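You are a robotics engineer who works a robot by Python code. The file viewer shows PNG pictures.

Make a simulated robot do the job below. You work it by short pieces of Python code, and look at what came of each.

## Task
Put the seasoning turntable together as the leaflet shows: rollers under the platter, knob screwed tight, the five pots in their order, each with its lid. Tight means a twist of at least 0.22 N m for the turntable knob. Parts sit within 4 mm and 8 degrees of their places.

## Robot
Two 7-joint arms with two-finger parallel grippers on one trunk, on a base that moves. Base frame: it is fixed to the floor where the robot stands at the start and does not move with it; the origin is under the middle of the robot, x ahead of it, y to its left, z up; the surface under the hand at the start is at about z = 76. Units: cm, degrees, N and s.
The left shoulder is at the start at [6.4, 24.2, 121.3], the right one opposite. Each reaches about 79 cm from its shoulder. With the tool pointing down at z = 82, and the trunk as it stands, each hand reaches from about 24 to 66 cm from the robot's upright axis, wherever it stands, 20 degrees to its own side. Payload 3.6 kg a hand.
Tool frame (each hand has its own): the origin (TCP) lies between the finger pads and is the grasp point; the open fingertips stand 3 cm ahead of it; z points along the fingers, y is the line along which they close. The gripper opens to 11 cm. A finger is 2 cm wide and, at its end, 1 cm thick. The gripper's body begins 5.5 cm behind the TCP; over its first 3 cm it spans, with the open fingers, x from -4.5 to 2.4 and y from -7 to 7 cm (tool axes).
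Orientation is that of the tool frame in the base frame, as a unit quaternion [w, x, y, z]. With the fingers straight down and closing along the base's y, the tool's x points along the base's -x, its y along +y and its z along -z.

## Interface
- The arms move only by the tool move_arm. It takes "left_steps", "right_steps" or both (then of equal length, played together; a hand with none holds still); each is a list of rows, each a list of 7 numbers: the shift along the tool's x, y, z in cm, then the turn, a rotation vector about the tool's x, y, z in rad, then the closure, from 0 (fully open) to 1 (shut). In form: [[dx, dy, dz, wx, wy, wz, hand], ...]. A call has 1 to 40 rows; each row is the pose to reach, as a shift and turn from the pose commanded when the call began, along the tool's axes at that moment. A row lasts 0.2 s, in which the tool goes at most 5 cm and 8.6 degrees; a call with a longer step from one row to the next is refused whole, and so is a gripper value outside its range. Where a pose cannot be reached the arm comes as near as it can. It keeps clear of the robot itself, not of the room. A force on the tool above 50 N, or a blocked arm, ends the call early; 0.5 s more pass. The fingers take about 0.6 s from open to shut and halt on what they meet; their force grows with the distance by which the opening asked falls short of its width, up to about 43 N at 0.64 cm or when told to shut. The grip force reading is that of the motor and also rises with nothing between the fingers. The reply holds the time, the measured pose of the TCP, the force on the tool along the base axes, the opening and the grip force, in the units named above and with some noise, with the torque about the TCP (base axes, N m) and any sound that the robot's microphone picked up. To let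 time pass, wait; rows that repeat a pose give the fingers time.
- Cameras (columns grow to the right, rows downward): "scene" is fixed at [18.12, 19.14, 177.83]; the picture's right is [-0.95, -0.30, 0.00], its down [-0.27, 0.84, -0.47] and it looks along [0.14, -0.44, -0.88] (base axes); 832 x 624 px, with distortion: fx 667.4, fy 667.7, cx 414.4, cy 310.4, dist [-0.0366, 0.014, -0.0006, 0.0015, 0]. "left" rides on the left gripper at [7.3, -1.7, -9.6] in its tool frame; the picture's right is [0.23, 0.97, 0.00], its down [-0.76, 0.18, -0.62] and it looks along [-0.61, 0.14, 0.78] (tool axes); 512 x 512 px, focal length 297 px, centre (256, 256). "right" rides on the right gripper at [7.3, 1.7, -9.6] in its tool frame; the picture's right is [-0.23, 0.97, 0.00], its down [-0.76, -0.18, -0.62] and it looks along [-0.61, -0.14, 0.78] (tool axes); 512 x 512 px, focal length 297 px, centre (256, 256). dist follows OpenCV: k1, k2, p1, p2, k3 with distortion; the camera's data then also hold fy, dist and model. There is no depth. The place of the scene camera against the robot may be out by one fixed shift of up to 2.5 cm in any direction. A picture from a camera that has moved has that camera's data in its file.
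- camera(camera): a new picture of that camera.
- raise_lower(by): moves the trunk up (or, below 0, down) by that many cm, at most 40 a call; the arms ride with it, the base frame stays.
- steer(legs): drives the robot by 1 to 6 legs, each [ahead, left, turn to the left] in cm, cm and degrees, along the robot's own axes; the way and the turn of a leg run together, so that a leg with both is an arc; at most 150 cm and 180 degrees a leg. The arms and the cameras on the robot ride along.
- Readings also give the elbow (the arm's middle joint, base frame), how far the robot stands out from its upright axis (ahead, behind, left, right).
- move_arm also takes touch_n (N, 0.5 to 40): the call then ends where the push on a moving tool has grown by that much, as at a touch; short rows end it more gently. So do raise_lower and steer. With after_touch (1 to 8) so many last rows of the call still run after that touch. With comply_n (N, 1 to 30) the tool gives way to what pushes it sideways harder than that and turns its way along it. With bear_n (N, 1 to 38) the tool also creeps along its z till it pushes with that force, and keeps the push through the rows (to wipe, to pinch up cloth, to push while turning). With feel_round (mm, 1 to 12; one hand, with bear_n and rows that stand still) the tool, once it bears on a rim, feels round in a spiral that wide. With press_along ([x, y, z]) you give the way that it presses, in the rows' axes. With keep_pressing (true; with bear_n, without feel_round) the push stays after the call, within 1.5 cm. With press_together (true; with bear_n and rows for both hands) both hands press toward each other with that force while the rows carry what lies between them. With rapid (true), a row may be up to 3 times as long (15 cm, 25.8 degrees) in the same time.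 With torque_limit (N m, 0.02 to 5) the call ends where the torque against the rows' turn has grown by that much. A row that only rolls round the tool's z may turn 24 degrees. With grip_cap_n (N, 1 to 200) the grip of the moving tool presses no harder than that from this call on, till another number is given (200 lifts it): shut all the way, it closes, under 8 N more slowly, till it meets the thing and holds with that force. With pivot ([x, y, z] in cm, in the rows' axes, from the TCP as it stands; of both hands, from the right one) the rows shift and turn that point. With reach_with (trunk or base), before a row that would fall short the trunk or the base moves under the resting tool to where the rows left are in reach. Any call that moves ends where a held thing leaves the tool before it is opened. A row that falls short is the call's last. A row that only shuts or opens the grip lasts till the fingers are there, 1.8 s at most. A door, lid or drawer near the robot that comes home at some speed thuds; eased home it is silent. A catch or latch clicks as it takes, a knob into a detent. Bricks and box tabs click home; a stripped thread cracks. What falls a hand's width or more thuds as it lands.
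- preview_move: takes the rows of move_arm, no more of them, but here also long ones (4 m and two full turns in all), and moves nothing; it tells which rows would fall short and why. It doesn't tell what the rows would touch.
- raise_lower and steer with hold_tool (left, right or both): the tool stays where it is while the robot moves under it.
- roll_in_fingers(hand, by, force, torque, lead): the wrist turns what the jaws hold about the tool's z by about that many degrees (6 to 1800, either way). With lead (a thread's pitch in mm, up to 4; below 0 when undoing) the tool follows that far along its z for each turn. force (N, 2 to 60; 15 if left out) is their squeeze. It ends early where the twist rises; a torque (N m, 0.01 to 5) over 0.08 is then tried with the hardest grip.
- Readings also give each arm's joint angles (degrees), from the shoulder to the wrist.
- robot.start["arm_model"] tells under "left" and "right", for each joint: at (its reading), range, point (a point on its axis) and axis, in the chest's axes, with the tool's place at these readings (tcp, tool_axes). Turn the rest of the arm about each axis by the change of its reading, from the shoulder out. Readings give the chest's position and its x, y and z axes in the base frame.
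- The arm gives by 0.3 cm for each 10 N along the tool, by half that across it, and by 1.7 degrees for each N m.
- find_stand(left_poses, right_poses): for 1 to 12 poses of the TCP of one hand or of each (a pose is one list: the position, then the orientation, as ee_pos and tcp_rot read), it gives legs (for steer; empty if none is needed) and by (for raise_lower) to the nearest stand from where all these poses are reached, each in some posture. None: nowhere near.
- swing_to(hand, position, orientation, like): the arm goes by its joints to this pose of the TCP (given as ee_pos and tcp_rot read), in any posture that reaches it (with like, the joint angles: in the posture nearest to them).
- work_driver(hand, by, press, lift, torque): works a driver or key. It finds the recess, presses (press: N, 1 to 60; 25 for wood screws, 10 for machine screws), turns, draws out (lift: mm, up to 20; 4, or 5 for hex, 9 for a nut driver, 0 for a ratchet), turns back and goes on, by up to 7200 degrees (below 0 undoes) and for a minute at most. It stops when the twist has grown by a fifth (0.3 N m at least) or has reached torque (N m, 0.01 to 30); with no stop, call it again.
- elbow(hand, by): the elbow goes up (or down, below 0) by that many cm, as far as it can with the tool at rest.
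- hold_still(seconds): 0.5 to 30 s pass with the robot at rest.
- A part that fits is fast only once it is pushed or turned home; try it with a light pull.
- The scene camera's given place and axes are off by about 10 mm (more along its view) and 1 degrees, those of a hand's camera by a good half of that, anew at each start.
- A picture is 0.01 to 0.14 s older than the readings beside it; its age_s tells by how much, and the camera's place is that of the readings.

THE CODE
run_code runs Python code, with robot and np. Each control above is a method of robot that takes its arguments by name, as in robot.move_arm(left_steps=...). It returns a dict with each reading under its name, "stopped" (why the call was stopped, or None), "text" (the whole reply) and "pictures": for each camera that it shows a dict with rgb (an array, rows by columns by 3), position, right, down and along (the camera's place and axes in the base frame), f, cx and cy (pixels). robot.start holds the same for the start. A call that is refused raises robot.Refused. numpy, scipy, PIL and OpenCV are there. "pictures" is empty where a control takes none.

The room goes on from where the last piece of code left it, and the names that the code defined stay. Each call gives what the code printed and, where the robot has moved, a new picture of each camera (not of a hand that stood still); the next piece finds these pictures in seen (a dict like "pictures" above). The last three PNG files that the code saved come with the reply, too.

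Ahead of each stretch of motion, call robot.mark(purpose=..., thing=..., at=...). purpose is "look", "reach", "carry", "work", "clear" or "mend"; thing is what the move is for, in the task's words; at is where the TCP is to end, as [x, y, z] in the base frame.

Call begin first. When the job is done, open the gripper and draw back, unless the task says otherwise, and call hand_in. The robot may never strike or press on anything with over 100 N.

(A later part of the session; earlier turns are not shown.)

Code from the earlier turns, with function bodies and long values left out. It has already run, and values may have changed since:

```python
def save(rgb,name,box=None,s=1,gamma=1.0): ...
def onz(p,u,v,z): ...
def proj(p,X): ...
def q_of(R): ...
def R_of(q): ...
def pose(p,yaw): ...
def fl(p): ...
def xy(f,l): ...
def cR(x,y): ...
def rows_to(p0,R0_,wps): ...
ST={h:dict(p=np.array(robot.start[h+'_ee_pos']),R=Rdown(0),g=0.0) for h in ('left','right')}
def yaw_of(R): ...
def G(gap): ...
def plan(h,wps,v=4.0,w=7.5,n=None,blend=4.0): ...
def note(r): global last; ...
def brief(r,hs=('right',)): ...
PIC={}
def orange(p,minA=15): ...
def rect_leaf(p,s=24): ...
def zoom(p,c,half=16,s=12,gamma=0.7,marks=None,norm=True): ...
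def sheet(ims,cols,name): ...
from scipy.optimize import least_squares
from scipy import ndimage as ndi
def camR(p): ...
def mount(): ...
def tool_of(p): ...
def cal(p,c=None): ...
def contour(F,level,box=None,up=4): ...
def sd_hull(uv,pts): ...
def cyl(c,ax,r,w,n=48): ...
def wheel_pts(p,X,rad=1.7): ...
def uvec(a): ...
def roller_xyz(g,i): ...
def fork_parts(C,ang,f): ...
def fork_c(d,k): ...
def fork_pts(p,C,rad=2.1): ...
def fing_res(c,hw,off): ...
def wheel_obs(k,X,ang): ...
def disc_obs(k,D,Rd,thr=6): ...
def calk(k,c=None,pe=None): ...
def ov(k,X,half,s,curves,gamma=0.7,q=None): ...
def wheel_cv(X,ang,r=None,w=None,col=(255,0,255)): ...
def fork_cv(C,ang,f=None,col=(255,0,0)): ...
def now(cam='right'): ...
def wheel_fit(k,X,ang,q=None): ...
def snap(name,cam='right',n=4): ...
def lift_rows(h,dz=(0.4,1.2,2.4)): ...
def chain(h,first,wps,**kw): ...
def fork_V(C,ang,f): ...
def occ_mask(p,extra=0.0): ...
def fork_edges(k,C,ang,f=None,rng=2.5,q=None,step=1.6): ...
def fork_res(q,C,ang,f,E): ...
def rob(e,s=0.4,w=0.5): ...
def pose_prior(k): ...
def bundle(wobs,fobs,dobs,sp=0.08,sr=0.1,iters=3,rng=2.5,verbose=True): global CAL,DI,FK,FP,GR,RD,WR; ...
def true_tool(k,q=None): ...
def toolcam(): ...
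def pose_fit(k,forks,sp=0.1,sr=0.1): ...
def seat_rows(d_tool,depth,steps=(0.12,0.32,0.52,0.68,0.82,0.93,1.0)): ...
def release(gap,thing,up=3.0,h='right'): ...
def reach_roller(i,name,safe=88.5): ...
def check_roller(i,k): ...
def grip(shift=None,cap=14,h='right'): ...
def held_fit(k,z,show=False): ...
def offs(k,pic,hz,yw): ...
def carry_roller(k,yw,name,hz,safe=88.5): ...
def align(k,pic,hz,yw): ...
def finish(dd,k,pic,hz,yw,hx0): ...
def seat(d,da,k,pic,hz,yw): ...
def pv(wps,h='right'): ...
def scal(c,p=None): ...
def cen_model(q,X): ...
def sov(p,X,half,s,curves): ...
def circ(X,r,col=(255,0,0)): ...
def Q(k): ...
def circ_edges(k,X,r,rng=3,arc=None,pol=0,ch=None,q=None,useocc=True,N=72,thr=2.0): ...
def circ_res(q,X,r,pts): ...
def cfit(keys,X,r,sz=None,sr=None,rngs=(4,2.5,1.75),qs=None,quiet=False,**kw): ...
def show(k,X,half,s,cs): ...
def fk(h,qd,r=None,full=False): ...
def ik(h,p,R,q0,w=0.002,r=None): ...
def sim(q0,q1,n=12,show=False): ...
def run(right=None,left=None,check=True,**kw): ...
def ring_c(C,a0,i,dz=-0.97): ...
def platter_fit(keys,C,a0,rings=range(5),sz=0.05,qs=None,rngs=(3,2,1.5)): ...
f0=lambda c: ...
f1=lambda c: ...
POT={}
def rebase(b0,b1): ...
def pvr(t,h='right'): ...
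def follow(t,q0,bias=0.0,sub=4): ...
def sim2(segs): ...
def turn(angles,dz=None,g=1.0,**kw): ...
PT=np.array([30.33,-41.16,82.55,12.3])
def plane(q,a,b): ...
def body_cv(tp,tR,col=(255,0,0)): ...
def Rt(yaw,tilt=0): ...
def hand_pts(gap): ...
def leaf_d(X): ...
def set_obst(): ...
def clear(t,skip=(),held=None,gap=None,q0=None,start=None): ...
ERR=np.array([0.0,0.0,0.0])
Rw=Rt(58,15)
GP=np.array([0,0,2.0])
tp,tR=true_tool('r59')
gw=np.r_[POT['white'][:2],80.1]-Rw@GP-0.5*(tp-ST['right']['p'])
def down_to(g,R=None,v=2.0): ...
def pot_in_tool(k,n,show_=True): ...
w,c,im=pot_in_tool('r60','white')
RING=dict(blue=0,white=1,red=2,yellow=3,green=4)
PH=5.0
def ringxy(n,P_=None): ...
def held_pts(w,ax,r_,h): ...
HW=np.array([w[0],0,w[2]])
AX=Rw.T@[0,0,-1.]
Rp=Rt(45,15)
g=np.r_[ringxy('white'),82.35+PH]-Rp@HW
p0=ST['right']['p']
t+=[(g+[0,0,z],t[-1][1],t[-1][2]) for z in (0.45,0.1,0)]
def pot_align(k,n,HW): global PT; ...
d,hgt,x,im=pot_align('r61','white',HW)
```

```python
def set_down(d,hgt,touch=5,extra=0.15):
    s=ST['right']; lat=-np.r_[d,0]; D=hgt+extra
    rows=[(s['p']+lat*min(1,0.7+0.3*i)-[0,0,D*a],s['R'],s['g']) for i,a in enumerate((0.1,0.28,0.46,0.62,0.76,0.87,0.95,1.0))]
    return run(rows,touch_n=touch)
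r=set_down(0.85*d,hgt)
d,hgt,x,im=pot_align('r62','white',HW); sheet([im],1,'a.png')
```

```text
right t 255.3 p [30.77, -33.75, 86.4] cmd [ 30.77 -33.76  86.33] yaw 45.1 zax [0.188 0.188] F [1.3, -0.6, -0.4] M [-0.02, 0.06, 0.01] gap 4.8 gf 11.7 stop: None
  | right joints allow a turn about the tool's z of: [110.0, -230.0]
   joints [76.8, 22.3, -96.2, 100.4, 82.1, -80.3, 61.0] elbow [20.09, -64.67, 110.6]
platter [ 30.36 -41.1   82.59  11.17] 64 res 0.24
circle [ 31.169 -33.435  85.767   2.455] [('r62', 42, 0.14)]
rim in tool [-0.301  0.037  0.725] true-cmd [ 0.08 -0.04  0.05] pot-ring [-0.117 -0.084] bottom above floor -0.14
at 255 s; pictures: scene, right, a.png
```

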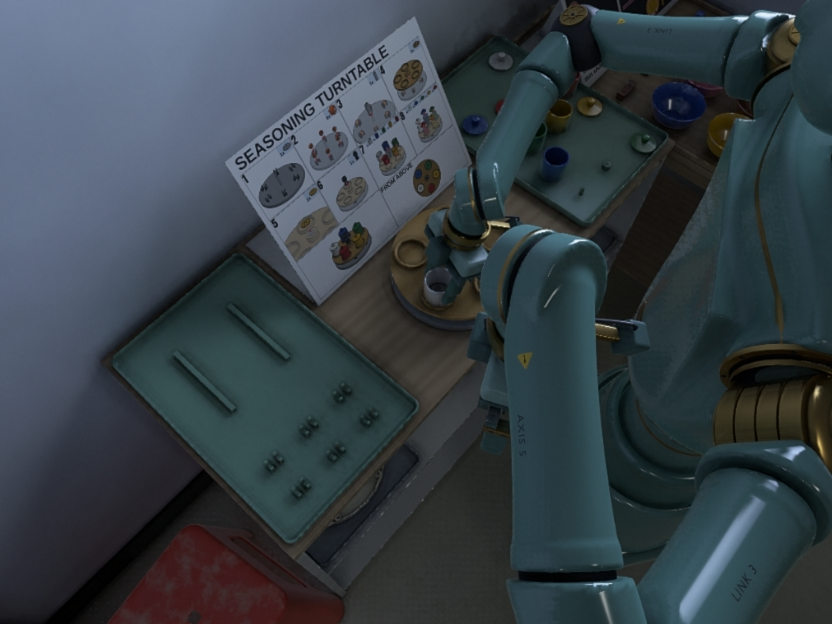

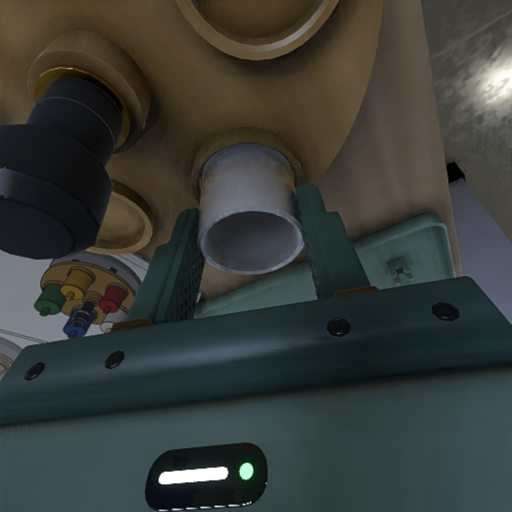

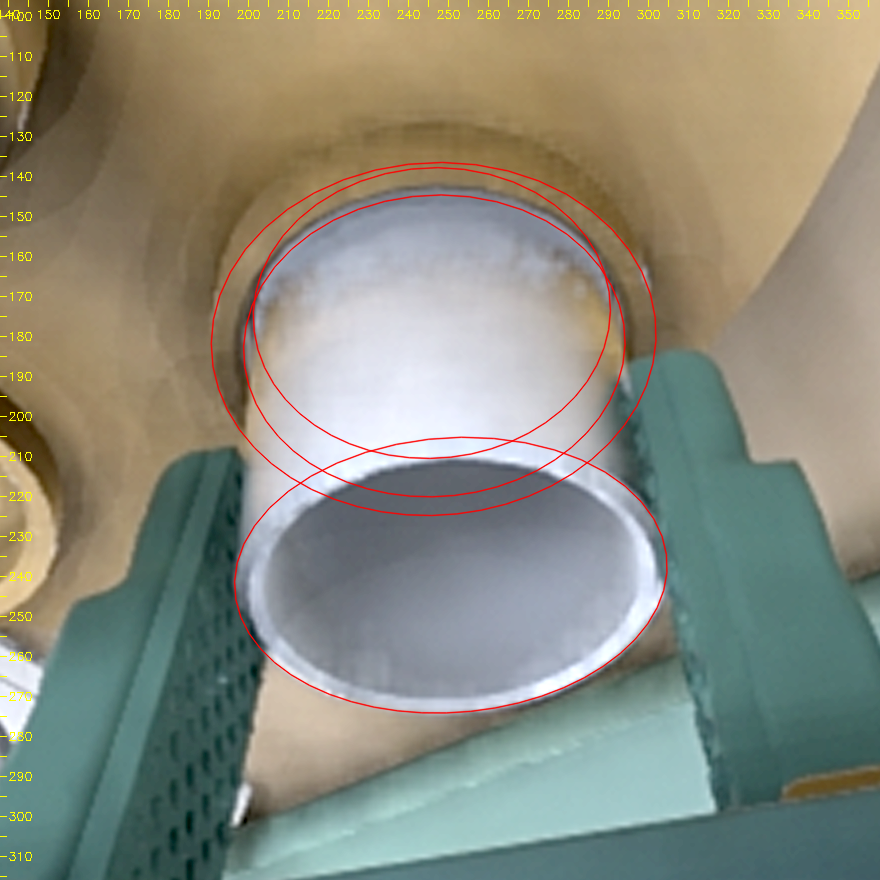

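```python
POT['white']=np.r_[ringxy('white'),85.85]
release(6.4,'white pot',up=4.0)
def scene_check(k,names_p=(),names_l=()):
    snap(k,'scene',5)
    for n in names_p:
        try: c=cfit([k],POT[n],2.48,sz=0.01,sr=0.02,pol=0,quiet=True); print(n,'pot moved',(c[:2]-POT[n][:2]).round(1))
        except Exception as e: print(n,'not seen')
def reach_pot(n,yaw,via=(),tilt=0,exe=True):
    R=Rt(yaw,tilt); g=np.r_[POT[n][:2],80.1]-R@GP-ERR
    t=plan('right',list(via)+[(g+[0,0,6.5],R,G(6.6)),(g+[0,0,4.6],R,None)],blend=4)
    o,w_=clear(t,skip=('pot '+n,)); clear(chain('right',t,[(g,R,None)])[len(t):],skip=('pot '+n,),q0=o[-1,:7]) if False else None
    if exe and w_>0.8:
        robot.mark(purpose='reach',thing=n+' pot',at=list(map(float,g))); run(t)
    return g,R
snap('s9','scene',4); save(PIC['s9']['rgb'],'a.png',(380,20,700,340),3,0.7)
g,R=reach_pot('blue',0,via=[(ST['right']['p']+[-1,-1.5,4],Rt(42,13),None),([24,-52,94],Rt(15,4),None)],exe=False)
```

```text
right t 256.8 p [30.64, -33.88, 90.31] cmd [ 30.77 -33.76  90.33] yaw 45.1 zax [0.188 0.188] F [-0.8, -0.2, -1.2] M [-0.02, 0.0, -0.03] gap 6.42 gf 0.1 stop: None
  | right joints allow a turn about the tool's z of: [100.0, -230.0]
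   joints [81.4, 23.5, -94.9, 104.6, 87.7, -84.3, 63.8] elbow [20.35, -65.33, 112.97]
12 rows; end [  81.   81. -105.  124.   91.  -78.   70.] max j2 82 min j1 81 err 0.00 {'knob': 2.2, 'pot green': 3.3, 'pot white': 3.3}
at 257 s; pictures: scene, right, a.png
```

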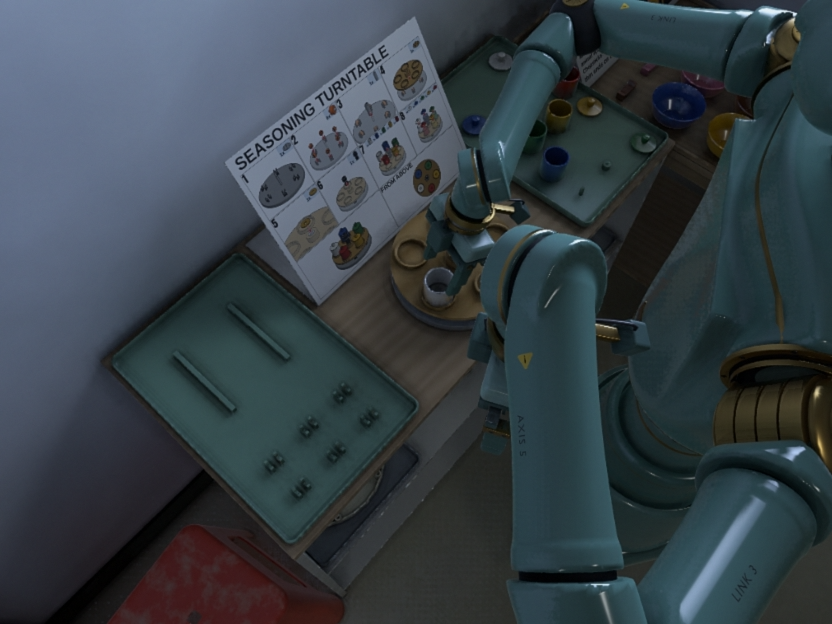

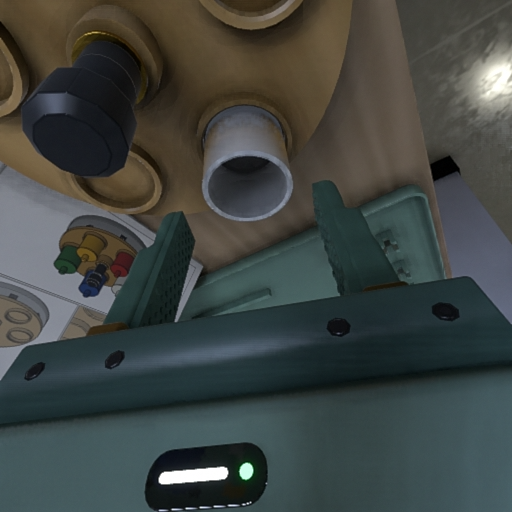

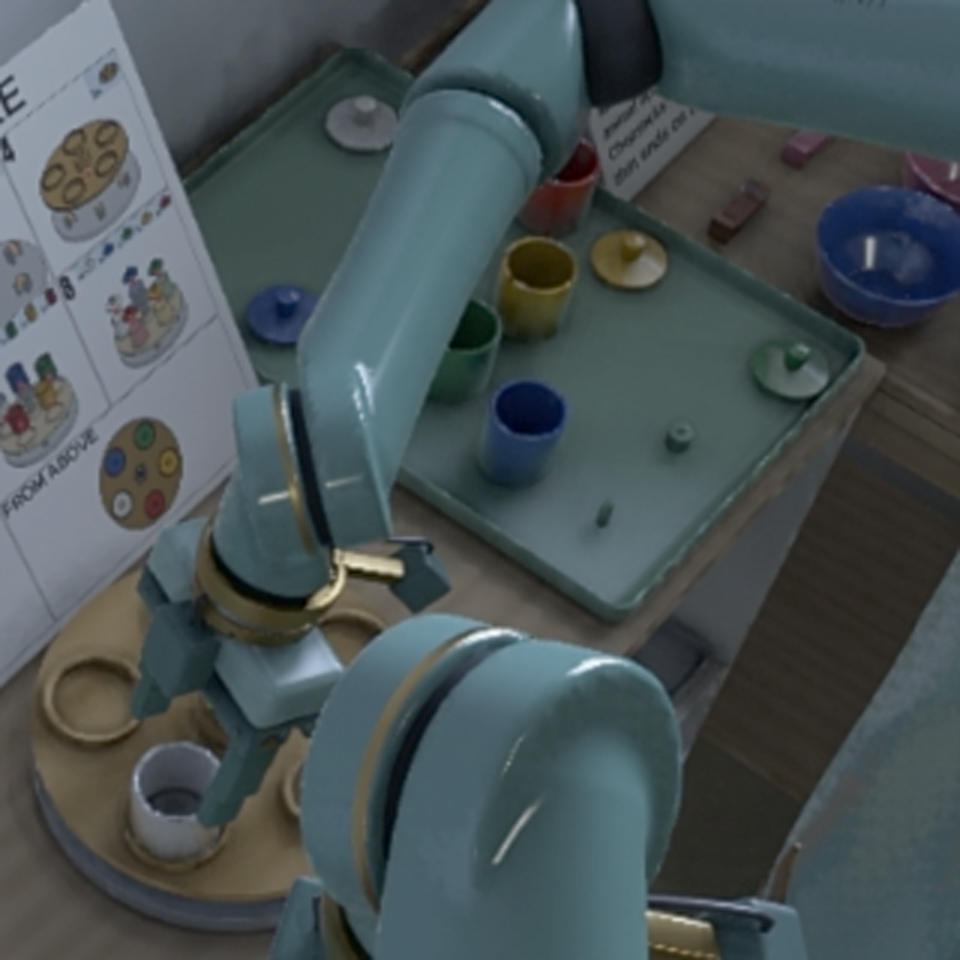

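```python
def pot_descend(n,R,k1,k2):
    p=snap(k1,n=5); Q(k1); tp,tR=true_tool(k1)
    c=cfit([k1],np.r_[POT[n][:2],81.33],2.46,sz=0.05,sr=0.02,pol=0,rngs=(7,3,2)); im=show(k1,c,100,4,[c,np.r_[c[:2],76.5,c[3]]])
    if np.linalg.norm(c[:2]-POT[n][:2])>0.6: print('not where expected'); return None,[im]
    POT[n]=c[:3].copy(); g=np.r_[c[:2],80.1]-R@GP-0.5*(tp-ST['right']['p'])
    run(down_to(g))
    p=snap(k2,n=5); Q(k2); tp,tR=true_tool(k2)
    c=cfit([k2],POT[n],2.455,sz=0.1,sr=0.01,pol=0,rngs=(5,3,2)); w=tR.T@(c[:3]-tp); print('rim in tool',w.round(3),'true-cmd',(tp-ST['right']['p']).round(2))
    return w,[im,show(k2,c,100,4,[c,np.r_[c[:2],76.5,c[3]]])]
g,R=reach_pot('blue',0,via=[(ST['right']['p']+[-1,-1.5,4],Rt(42,13),None),([24,-52,94],Rt(15,4),None)])
w,ims=pot_descend('blue',R,'r63','r64'); sheet(ims,2,'a.png')
```

```text
12 rows; end [  81.   81. -105.  124.   91.  -78.   70.] max j2 82 min j1 81 err 0.00 {'knob': 2.2, 'pot green': 3.3, 'pot white': 3.3}
right t 259.5 p [18.69, -68.25, 86.75] cmd [ 18.57 -68.21  86.7 ] yaw -0.0 zax [0.006 0.004] F [-0.4, 0.4, -0.6] M [-0.02, -0.01, 0.01] gap 6.6 gf 0.1 stop: None
  | right joints allow a turn about the tool's z of: [100.0, -240.0]
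   joints [78.0, 80.6, -102.5, 123.7, 90.7, -77.9, 69.7] elbow [-0.86, -85.75, 118.15]
circle [ 18.641 -67.892  81.316   2.445] [('r63', 43, 0.69)]
right t 260.7 p [18.75, -67.84, 81.91] cmd [ 18.56 -67.87  82.1 ] yaw -0.0 zax [0.006 0.002] F [-0.7, -1.0, 0.3] M [0.03, 0.0, 0.01] gap 6.6 gf 0.1 stop: None
  | right joints allow a turn about the tool's z of: [100.0, -240.0]
   joints [72.2, 76.0, -104.3, 118.5, 83.0, -70.5, 69.7] elbow [0.71, -85.16, 116.41]
circle [ 18.693 -68.046  81.202   2.45 ] [('r64', 44, 0.77)]
rim in tool [ 0.011 -0.177  0.7  ] true-cmd [ 0.14 -0.   -0.2 ]
at 261 s; pictures: scene, right, a.png
```

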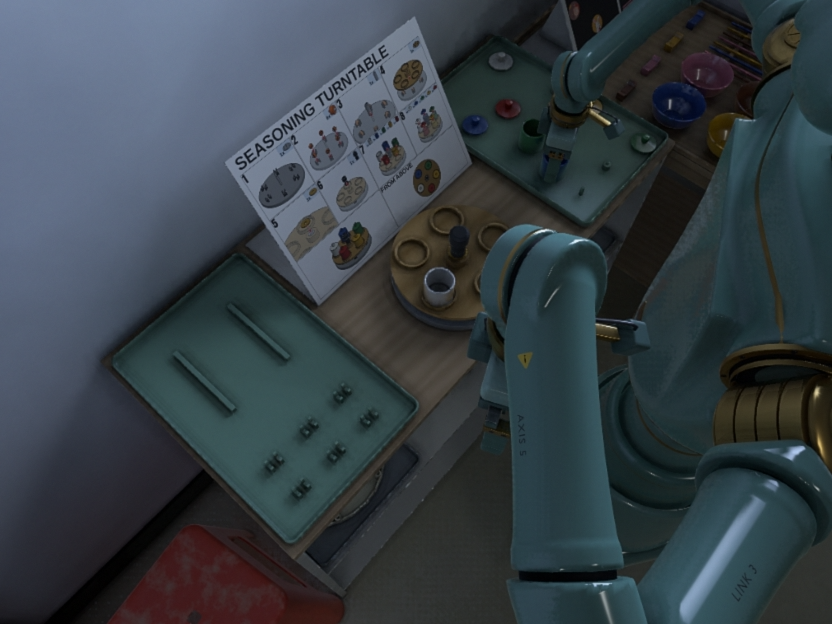

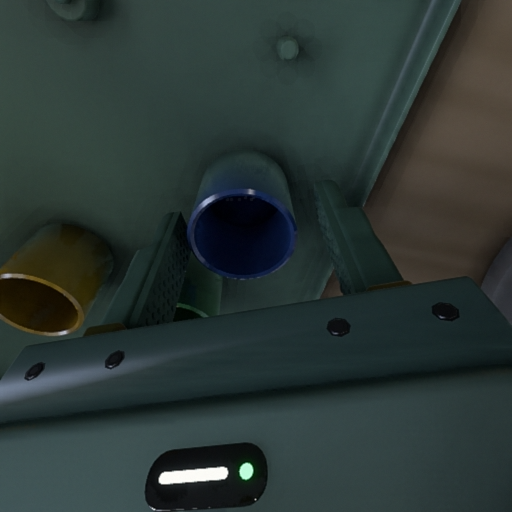

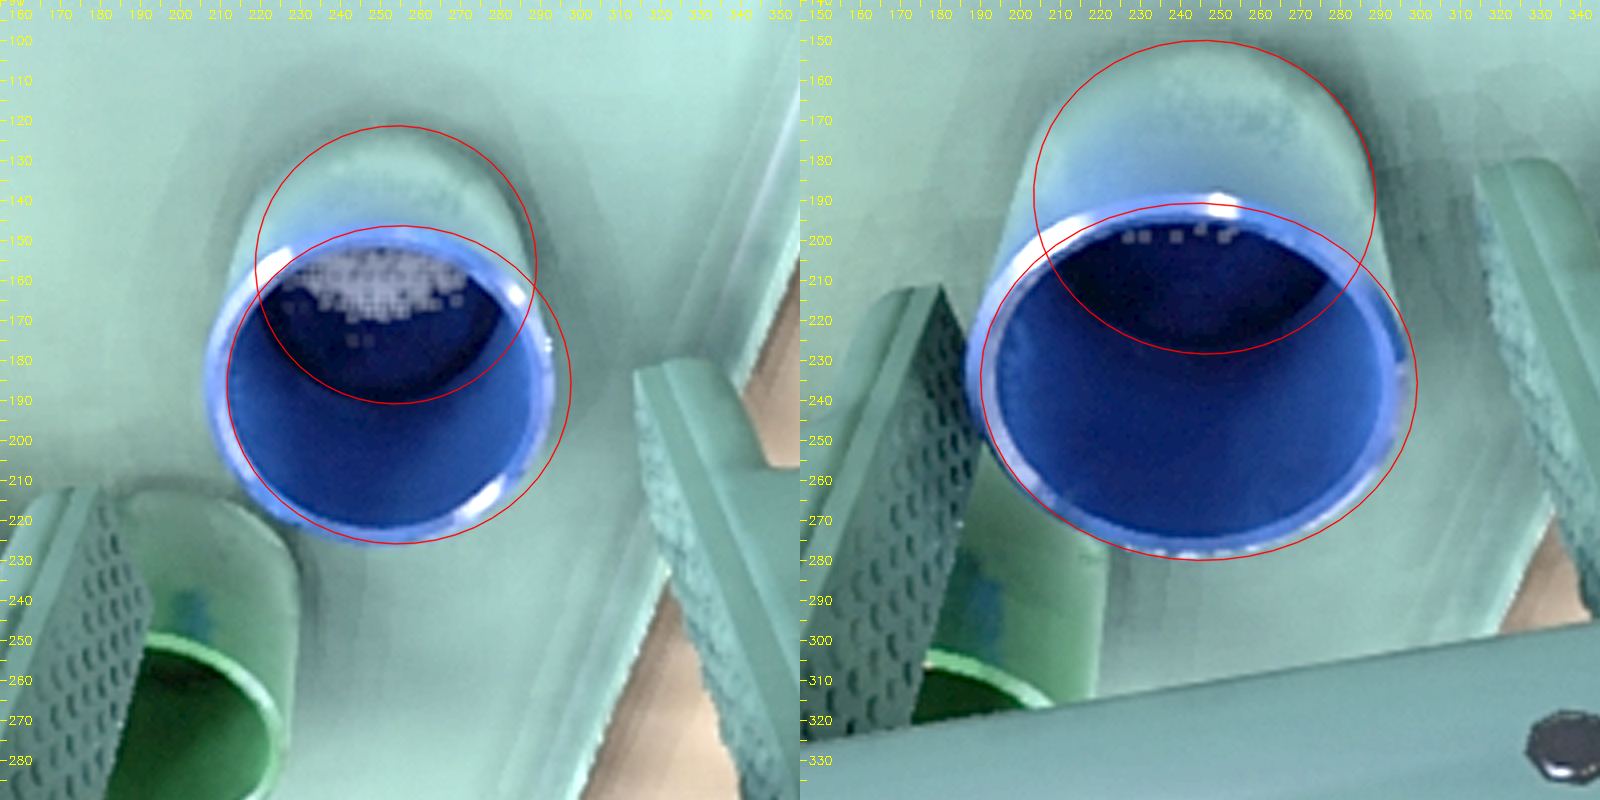

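```python
RO,RI=2.455,2.17
def rim_fit(k,X,sz=0.08,span=0.8,ro=None,ri=None,quiet=False):
    ro=ro or RO; ri=ri or RI
    p=PIC[k]; q=Q(k); X=np.array(X,float); circ_edges(k,X,ro); I=p['B'].max(2); an=np.arange(0,360,6.); U=np.array([uvec(a) for a in an])
    def val(C,r_):
        uv=proj(q,C+r_*U); ok=(uv[:,0]>1)&(uv[:,0]<I.shape[1]-2)&(uv[:,1]>1)&(uv[:,1]<I.shape[0]-2)
        if k[0]=='r': ok&=p['occf'][np.clip(uv[:,1],0,511).astype(int),np.clip(uv[:,0],0,511).astype(int)]==0
        return np.log(ndi.map_coordinates(I,[uv[:,1],uv[:,0]],order=1,mode='nearest')+15),ok
    best=(-9,X)
    for dx in np.arange(-span,span+.01,0.06):
        for dy in np.arange(-span,span+.01,0.06):
            C=X+[dx,dy,0]; m,o1=val(C,(ro+ri)/2); a,o2=val(C,ri-0.15); b,o3=val(C,ro+0.15); ok=o1&o2&o3
            sc=np.clip(np.minimum(m-a,m-b+0.1),-0.2,0.35)[ok].sum()
            if sc>best[0]: best=(sc,C)
    x=best[1].copy()
    for rng in (2.5,1.75):
        E=[(ro,circ_edges(k,x,ro,rng=rng,pol=-1)),(ri,circ_edges(k,x,ri,rng=rng,pol=1))]; E=[e for e in E if len(e[1])>4]
        f=lambda x:np.concatenate([circ_res(q,x,r_,pts) for r_,pts in E])
        x=least_squares(lambda x:np.r_[rob(f(x)),(x[2]-X[2])/sz],x).x
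    if not quiet: print('rim',x.round(3),[(len(pts),round(float(np.median(circ_res(q,x,r_,pts))),2)) for r_,pts in E],'res %.2f'%np.median(np.abs(f(x))))
    return np.r_[x,ro]
print(cfit(['r59'],[42.973,-77.167,81.382],2.17,sz=0.001,pol=1,rngs=(2.5,2)))
rim_fit('r63',np.r_[POT['blue'][:2],81.33]); c=rim_fit('r64',np.r_[POT['blue'][:2],81.3]); tp,tR=true_tool('r64'); w=tR.T@(c[:3]-tp); print(w.round(3))
sheet([show('r64',c,80,5,[c,np.r_[c[:3],RI]])],1,'a.png')
```

```text
circle [ 42.967 -77.159  81.382   2.149] [('r59', 68, 0.15)]
[ 42.96727399 -77.15928382  81.382        2.14904211]
rim [ 18.55  -68.159  81.355] [(59, 0.15), (62, -0.02)] res 0.27
rim [ 18.569 -68.145  81.221] [(47, 0.22), (57, -0.16)] res 0.26
[ 0.134 -0.277  0.679]
at 261 s; pictures: a.png
```

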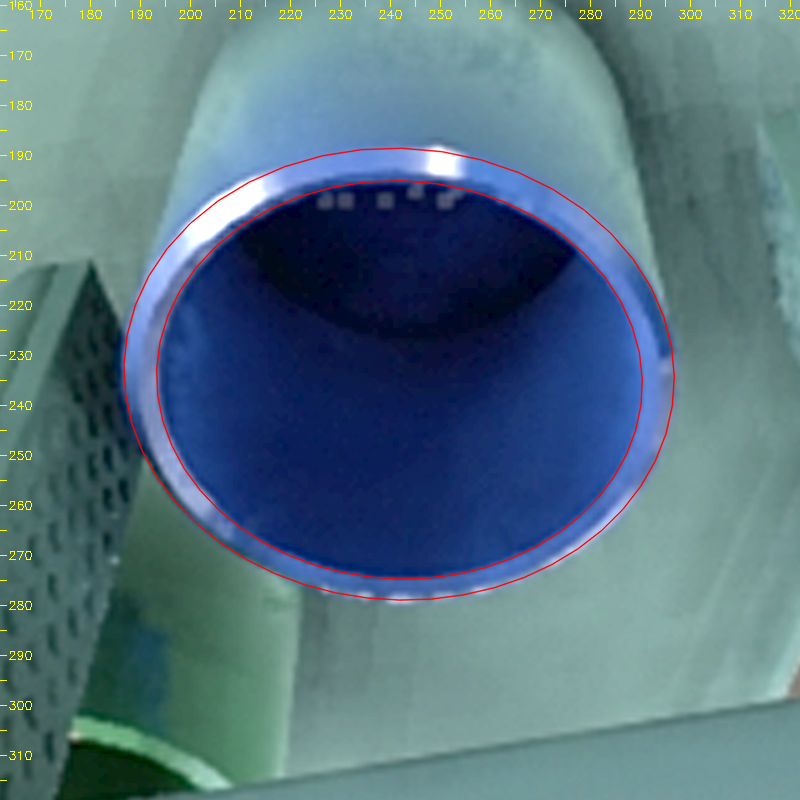

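```python
RO,RI=2.46,2.155
def pot_align(k,n,HW):
    p=snap(k,n=5); Q(k); tp,tR=true_tool(k)
    x=platter_fit([k],PT[:3],PT[3],sz=0.06,rngs=(5,3,2,1.5))
    c=rim_fit(k,tp+tR@HW,sz=0.05,span=0.3); w=tR.T@(c[:3]-tp)
    d=c[:2]-ringxy(n,x); print('rim in tool',w.round(3),'true-cmd',(tp-ST['right']['p']).round(2),'pot-ring',d.round(3),'bottom above floor %.2f'%(c[2]-PH-(x[2]-1.68)))
    rc=np.r_[ringxy(n,x),x[2]-0.97]
    return d,c[2]-PH-(x[2]-1.68),x,show(k,c+[0,0,-2.5,0],110,4,[c,np.r_[rc,3.0],np.r_[rc,2.58]])
def carry_pot(n,w,yaw,via,exe=True):
    HW=np.array([w[0],0,w[2]]); Rp=Rt(yaw); g=np.r_[ringxy(n),82.3+PH]-Rp@HW-ERR; p0=ST['right']['p']
    t=chain('right',lift_rows('right',(0.4,1.3,2.8)),via(p0,g)+[(g+[0,0,1.3],Rp,None)],blend=4); t+=[(g+[0,0,z],t[-1][1],t[-1][2]) for z in (0.45,0.1,0)]
    o,w_=clear(t,skip=('pot '+n,'platter'),held=held_pts(HW,np.array([0,0,1.]),2.5,PH),gap=5.0)
    if w_<0.8 or o[-1,0]<0: raise RuntimeError('path not clear')
    if exe:
        robot.mark(purpose='carry',thing=n+' pot',at=list(map(float,g-[0,0,1.5]))); run(t)
    return HW
snap('s10','scene',5); x=platter_fit(['s10'],PT[:3],11.5,rings=(0,4,1),sz=0.01,rngs=(1.25,1.25,1.25)); PT[3]=x[3]
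r=grip(ST['right']['R']@[0.1,-0.27,0],cap=15); w=w-[0.1,-0.27,0]
HW=carry_pot('blue',w,10,lambda p0,g:[(p0+[0,2,6.5],None,None),(g+[-3,-6,3.5],10,None)])
d,hgt,x,im=pot_align('r65','blue',HW); sheet([im],1,'a.png')
```

```text
platter [ 30.35 -41.04  82.55  11.28] 152 res 0.25
right t 262.4 p [18.5, -68.09, 82.11] cmd [ 18.46 -68.14  82.1 ] yaw -0.0 zax [0.006 0.004] F [0.5, -0.8, 1.6] M [0.02, -0.04, -0.02] gap 4.95 gf 12.5 stop: None
  | right joints allow a turn about the tool's z of: [100.0, -240.0]
   joints [72.2, 76.5, -104.2, 118.5, 83.3, -70.3, 68.9] elbow [0.73, -85.2, 116.32]
17 rows; end [ 84.  18. -96.  76. 107. -92.  77.] max j2 79 min j1 73 err 0.00 {'knob': 1.6, 'pot green': 2.3, 'pot white': 3.3}
right t 266.0 p [38.06, -39.68, 87.99] cmd [ 38.01 -39.63  87.98] yaw 10.1 zax [ 0.002 -0.002] F [0.7, 0.1, -0.9] M [0.01, 0.05, 0.02] gap 4.94 gf 12.5 stop: None
  | right joints allow a turn about the tool's z of: [100.0, -250.0]
   joints [84.9, 18.1, -98.1, 77.2, 107.6, -90.5, 77.4] elbow [21.65, -62.44, 114.43]
platter [ 30.33 -41.15  82.5   11.28] 96 res 0.23
rim [ 38.036 -39.686  87.275] [(34, 0.17), (44, -0.11)] res 0.17
rim in tool [0.002 0.041 0.703] true-cmd [ 0.03 -0.1  -0.  ] pot-ring [ 0.055 -0.06 ] bottom above floor 1.45
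at 266 s; pictures: scene, right, a.png
```

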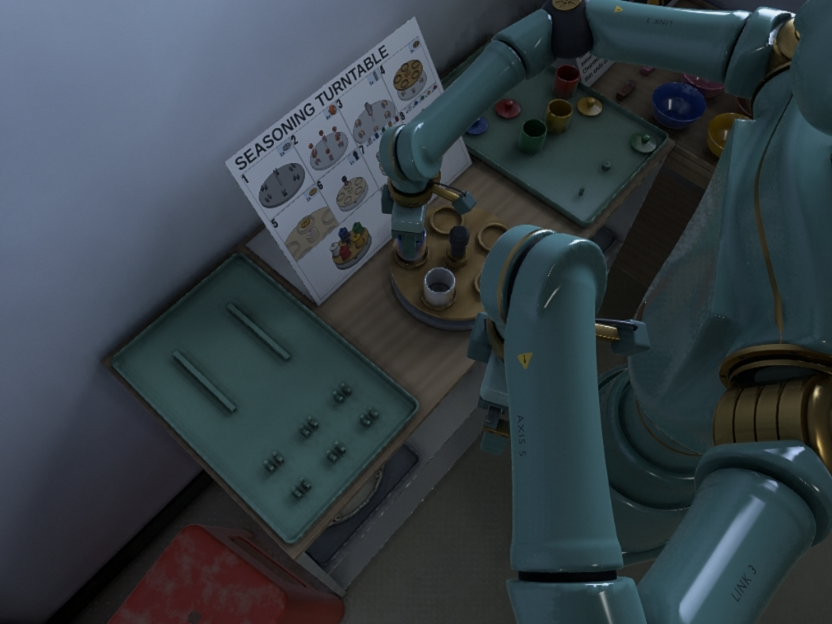

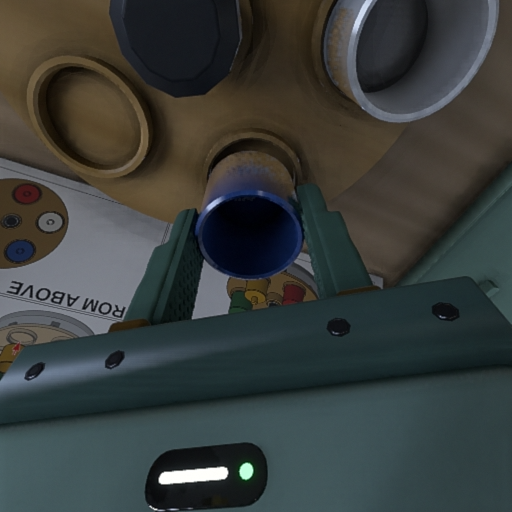

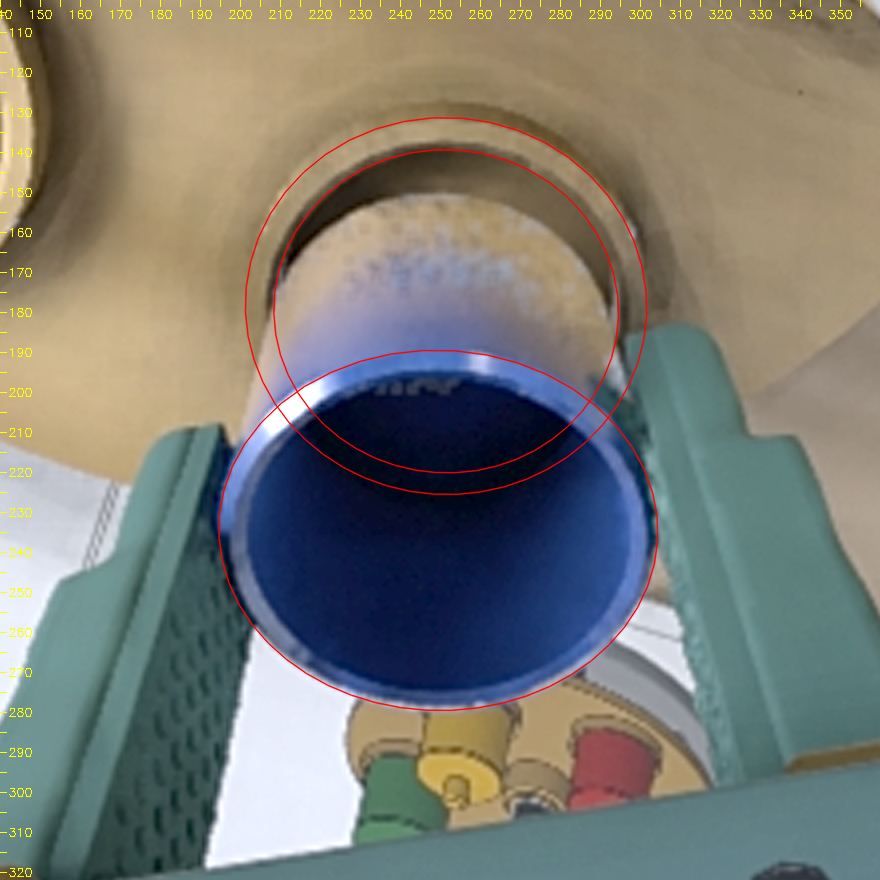

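```python
def pot_descend(n,R,k1,k2):
    p=snap(k1,n=5); Q(k1); tp,tR=true_tool(k1)
    c=rim_fit(k1,np.r_[POT[n][:2],81.33],sz=0.05); im=show(k1,c,100,4,[c,np.r_[c[:2],76.5,c[3]]])
    if np.linalg.norm(c[:2]-POT[n][:2])>0.6: print('not where expected'); return None,[im]
    POT[n]=c[:3].copy(); g=np.r_[c[:2],80.1]-R@GP-0.5*(tp-ST['right']['p'])
    run(down_to(g))
    p=snap(k2,n=5); Q(k2); tp,tR=true_tool(k2)
    c=rim_fit(k2,POT[n],sz=0.1,span=0.4); w=tR.T@(c[:3]-tp); print('rim in tool',w.round(3),'true-cmd',(tp-ST['right']['p']).round(2))
    return w,[im,show(k2,c,100,4,[c,np.r_[c[:2],76.5,c[3]]])]
def put_pot(n,d,hgt,k):
    z0=ST['right']['p'][2]; r=set_down(0.8*d,hgt,extra=0.2); sank=z0-ST['right']['p'][2]; print('sank %.2f of %.2f'%(sank,hgt))
    if sank<hgt-0.3: raise RuntimeError('stopped high')
    release(6.4,n+' pot',up=4.0); p=snap(k,n=4); Q(k); x=platter_fit([k],PT[:3],PT[3],sz=0.06,rngs=(5,3,2,1.5)); PT[3]=x[3]
    c=rim_fit(k,np.r_[ringxy(n,x),85.8],sz=0.3,span=0.3); print('placed: pot-ring',(c[:2]-ringxy(n,x)).round(2),'rim above hub %.2f'%(c[2]-x[2])); POT[n]=c[:3].copy()
    return show(k,c+[0,0,-2.5,0],100,4,[c,np.r_[ringxy(n,x),x[2]-0.97,3.0]])
im0=put_pot('blue',d,hgt,'r66')
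g,R=reach_pot('green',65,via=[(ST['right']['p']+[-0.5,-2.5,2.5],Rt(14),None),([27,-65,90.5],Rt(58),None)])
w,ims=pot_descend('green',R,'r67','r68'); sheet([im0]+ims,2,'a.png')
```

```text
right t 268.0 p [37.87, -39.59, 86.36] cmd [ 37.97 -39.58  86.33] yaw 10.1 zax [ 0.002 -0.002] F [-1.7, 0.2, 1.3] M [0.0, 0.05, 0.0] gap 4.94 gf 12.9 stop: None
  | right joints allow a turn about the tool's z of: [100.0, -250.0]
   joints [83.1, 17.4, -98.3, 75.5, 105.8, -89.0, 76.3] elbow [21.51, -62.04, 113.53]
sank 1.65 of 1.45
right t 269.5 p [38.05, -39.57, 90.27] cmd [ 37.97 -39.58  90.33] yaw 10.1 zax [0.002 0.   ] F [-0.9, 0.6, 0.9] M [-0.01, -0.02, 0.03] gap 6.44 gf 0.2 stop: None
  | right joints allow a turn about the tool's z of: [120.0, -250.0]
   joints [87.2, 18.8, -97.5, 79.2, 110.2, -92.9, 79.2] elbow [22.12, -62.99, 115.68]
platter [ 30.43 -41.14  82.51  11.36] 98 res 0.24
rim [ 38.053 -39.57   85.749] [(37, 0.21), (59, -0.06)] res 0.17
placed: pot-ring [-0.03  0.04] rim above hub 3.24
12 rows; end [ 74.  78. -94. 108.  99. -79. -11.] max j2 79 min j1 74 err 0.00 {'knob': 1.8, 'pot blue': 3.0}
right t 272.6 p [24.14, -73.74, 86.65] cmd [ 24.09 -73.89  86.7 ] yaw 65.0 zax [0.001 0.003] F [-0.8, 0.0, 0.0] M [0.02, 0.0, 0.03] gap 6.62 gf 0.0 stop: None
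  | right joints allow a turn about the tool's z of: [180.0, -160.0]
   joints [72.1, 78.1, -91.0, 107.5, 99.4, -79.6, -10.7] elbow [0.01, -85.16, 117.33]
rim [ 24.152 -73.781  81.341] [(33, 0.16), (64, -0.0)] res 0.14
right t 273.9 p [24.11, -73.8, 82.03] cmd [ 24.11 -73.83  82.13] yaw 65.0 zax [0.001 0.003] F [0.5, -0.5, -0.7] M [-0.02, 0.01, 0.02] gap 6.62 gf 0.1 stop: None
  | right joints allow a turn about the tool's z of: [180.0, -160.0]
   joints [70.1, 74.3, -96.1, 102.3, 94.3, -71.2, -13.2] elbow [1.55, -84.6, 116.06]
rim [ 24.103 -73.902  81.27 ] [(39, 0.19), (63, -0.16)] res 0.19
rim in tool [0.079 0.072 0.786] true-cmd [ 0.09 -0.04 -0.08]
at 274 s; pictures: scene, right, a.png
```

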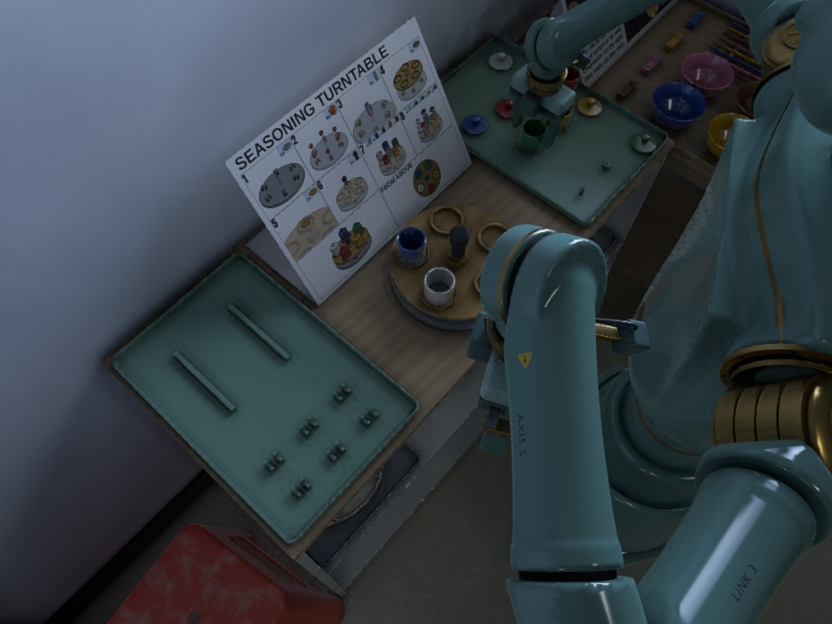

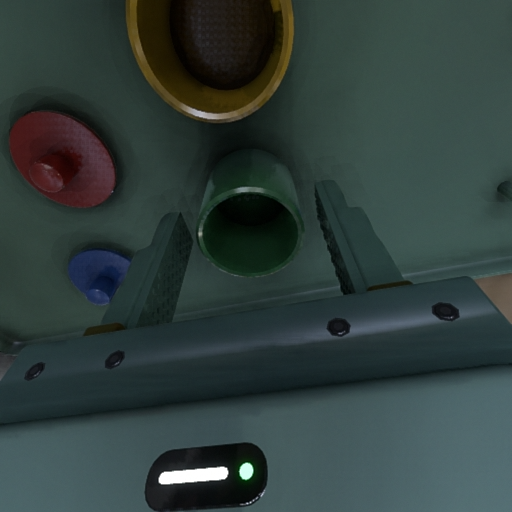

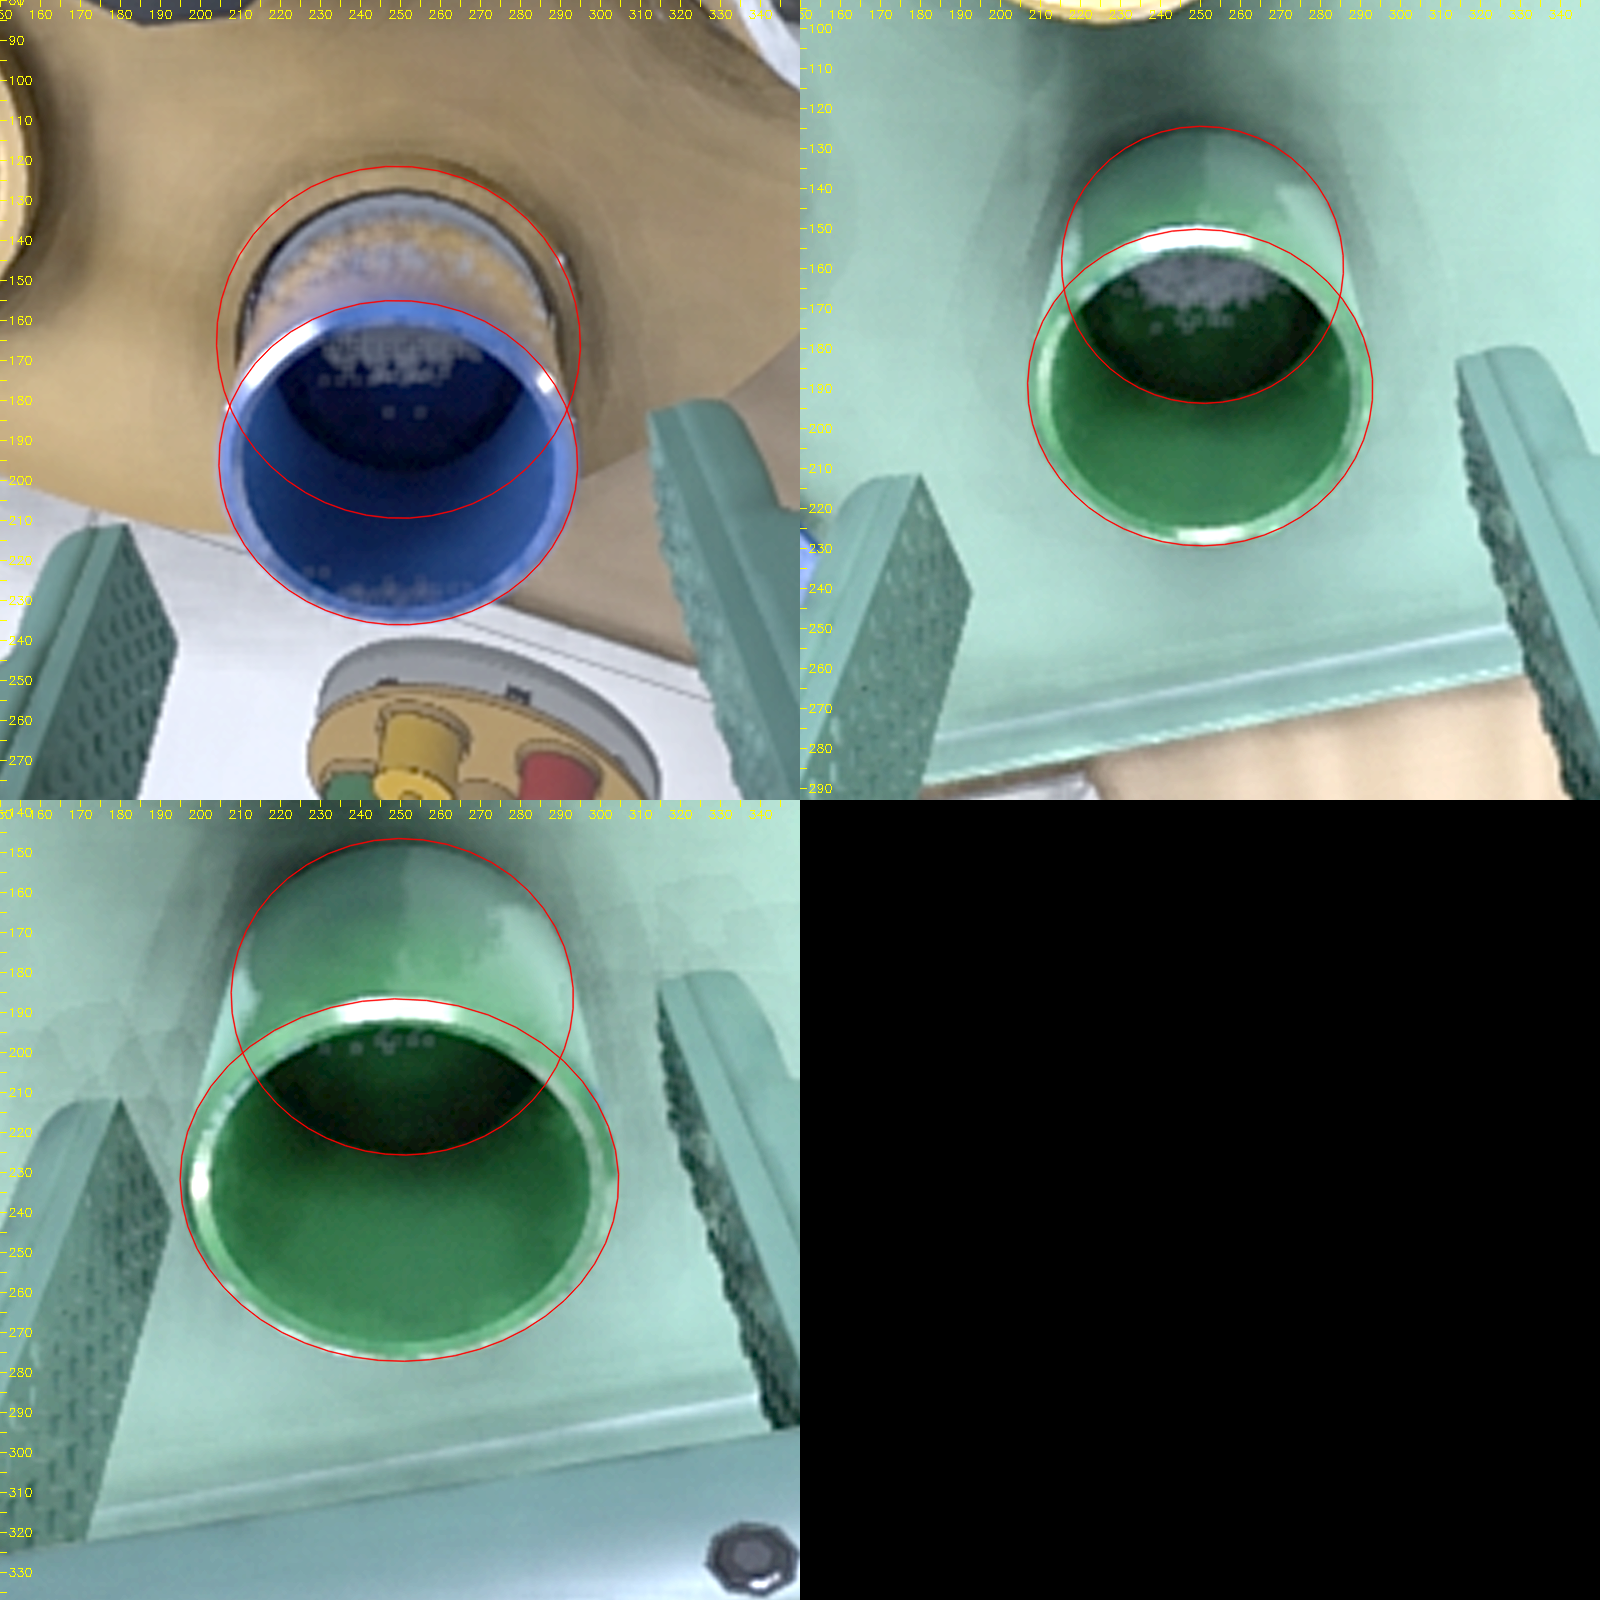

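```python
PH=4.9
def platter_now(k,rings):
    snap(k,'scene',4); x=platter_fit([k],PT[:3],PT[3],rings=rings,sz=0.01,rngs=(1.25,1.25,1.25))
    if np.linalg.norm(x[:2]-PT[:2])>0.3 or abs(x[3]-PT[3])>2: raise RuntimeError('platter moved?')
    PT[3]=0.5*(x[3]+PT[3])
platter_now('s11',(4,3,2))
r=grip(cap=15)
HW=carry_pot('green',w,80,lambda p0,g:[(p0+[0.5,2,6.5],None,None),(g+[-1.5,-4,3],80,None)])
d,hgt,x,im=pot_align('r69','green',HW); ims=[im]
if np.linalg.norm(d)<0.3:
    ims.append(put_pot('green',d,hgt,'r70'))
    g,R=reach_pot('yellow',55,via=[(ST['right']['p']+[-1,-3,1.2],Rt(78),None),([22,-75,90],Rt(58),None)])
    w,im2=pot_descend('yellow',R,'r71','r72'); ims+=im2
sheet(ims,2,'a.png')
```

```text
platter [ 30.39 -41.02  82.55  11.16] 144 res 0.26
right t 275.8 p [24.16, -73.82, 82.06] cmd [ 24.11 -73.83  82.13] yaw 65.1 zax [0.004 0.   ] F [-1.1, -0.7, 2.0] M [0.04, 0.07, 0.04] gap 4.89 gf 12.0 stop: None
  | right joints allow a turn about the tool's z of: [180.0, -160.0]
   joints [70.0, 74.3, -96.0, 102.4, 93.9, -71.0, -13.2] elbow [1.78, -85.06, 116.08]
15 rows; end [ 81.  35. -94.  94. 104. -93.   9.] max j2 77 min j1 71 err 0.00 {'knob': 3.3, 'pot yellow': 2.5}
right t 279.1 p [34.17, -47.92, 87.88] cmd [ 34.16 -47.89  87.99] yaw 80.0 zax [0.007 0.001] F [1.6, 0.2, -0.4] M [0.01, -0.03, -0.02] gap 4.89 gf 12.7 stop: None
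  | right joints allow a turn about the tool's z of: [170.0, -180.0]
   joints [80.5, 35.3, -93.3, 94.6, 102.9, -93.5, 8.9] elbow [18.0, -71.15, 113.46]
platter [ 30.38 -41.11  82.51  11.19] 107 res 0.14
rim [ 34.131 -48.073  87.037] [(29, 0.11), (57, -0.1)] res 0.18
rim in tool [0.069 0.034 0.828] true-cmd [ 0.01 -0.13 -0.12] pot-ring [-0.052 -0.158] bottom above floor 1.30
right t 281.1 p [34.2, -47.77, 86.47] cmd [ 34.2  -47.76  86.48] yaw 80.0 zax [0.006 0.002] F [-1.5, -0.7, 1.7] M [0.03, 0.08, 0.03] gap 4.89 gf 11.3 stop: None
  | right joints allow a turn about the tool's z of: [170.0, -180.0]
   joints [78.9, 34.5, -93.5, 93.1, 101.1, -92.0, 8.0] elbow [17.46, -70.91, 112.37]
sank 1.50 of 1.30
right t 282.6 p [34.25, -47.76, 90.5] cmd [ 34.2  -47.76  90.48] yaw 79.9 zax [0.007 0.001] F [-0.2, -1.0, 0.3] M [-0.03, 0.0, -0.02] gap 6.42 gf 0.2 stop: None
  | right joints allow a turn about the tool's z of: [180.0, -190.0]
   joints [83.3, 35.7, -93.0, 96.5, 106.3, -96.1, 11.0] elbow [18.13, -71.38, 114.89]
platter [ 30.37 -41.08  82.62  11.47] 159 res 0.34
rim [ 34.181 -47.861  85.784] [(33, -0.02), (66, -0.01)] res 0.14
placed: pot-ring [-0.03  0.01] rim above hub 3.16
11 rows; end [ 74.  88. -96. 106. 101. -73. -15.] max j2 89 min j1 74 err 0.00 {'pot green': 2.5}
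right t 285.4 p [20.35, -80.61, 86.64] cmd [ 20.36 -80.46  86.7 ] yaw 55.4 zax [0.006 0.001] F [0.4, 0.3, 0.0] M [0.03, -0.02, -0.04] gap 6.62 gf 0.1 stop: None
  | right joints allow a turn about the tool's z of: [180.0, -150.0]
   joints [70.2, 87.7, -92.2, 105.4, 101.1, -73.1, -15.4] elbow [-4.43, -86.24, 119.53]
rim [ 20.399 -80.448  81.337] [(59, 0.12), (66, -0.05)] res 0.16
right t 286.8 p [20.28, -80.64, 82.13] cmd [ 20.4  -80.39  82.16] yaw 55.4 zax [0.005 0.003] F [-0.2, 0.2, -0.8] M [0.0, -0.01, 0.01] gap 6.62 gf 0.1 stop: None
  | right joints allow a turn about the tool's z of: [190.0, -150.0]
   joints [65.6, 83.3, -94.4, 100.2, 96.5, -65.1, -17.5] elbow [-2.86, -85.92, 117.67]
rim [ 20.301 -80.477  81.327] [(53, 0.12), (66, -0.08)] res 0.13
rim in tool [-0.063  0.059  0.758] true-cmd [-0.09 -0.18 -0.07]
Traceback (most recent call last):
  File "code83", line 14, in <module>
    sheet(ims,2,'a.png')
    ~~~~~^^^^^^^^^^^^^^^
  File "code9", line 19, in sheet
    for i,im in enumerate(ims): out[(i//cols)*h:(i//cols)*h+h,(i%cols)*w:(i%cols)*w+w]=im
                                ~~~^^^^^^^^^^^^^^^^^^^^^^^^^^^^^^^^^^^^^^^^^^^^^^^^^^^
ValueError: could not broadcast input array from shape (800,800,3) into shape (880,880,3)
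at 287 s; pictures: scene, right
```

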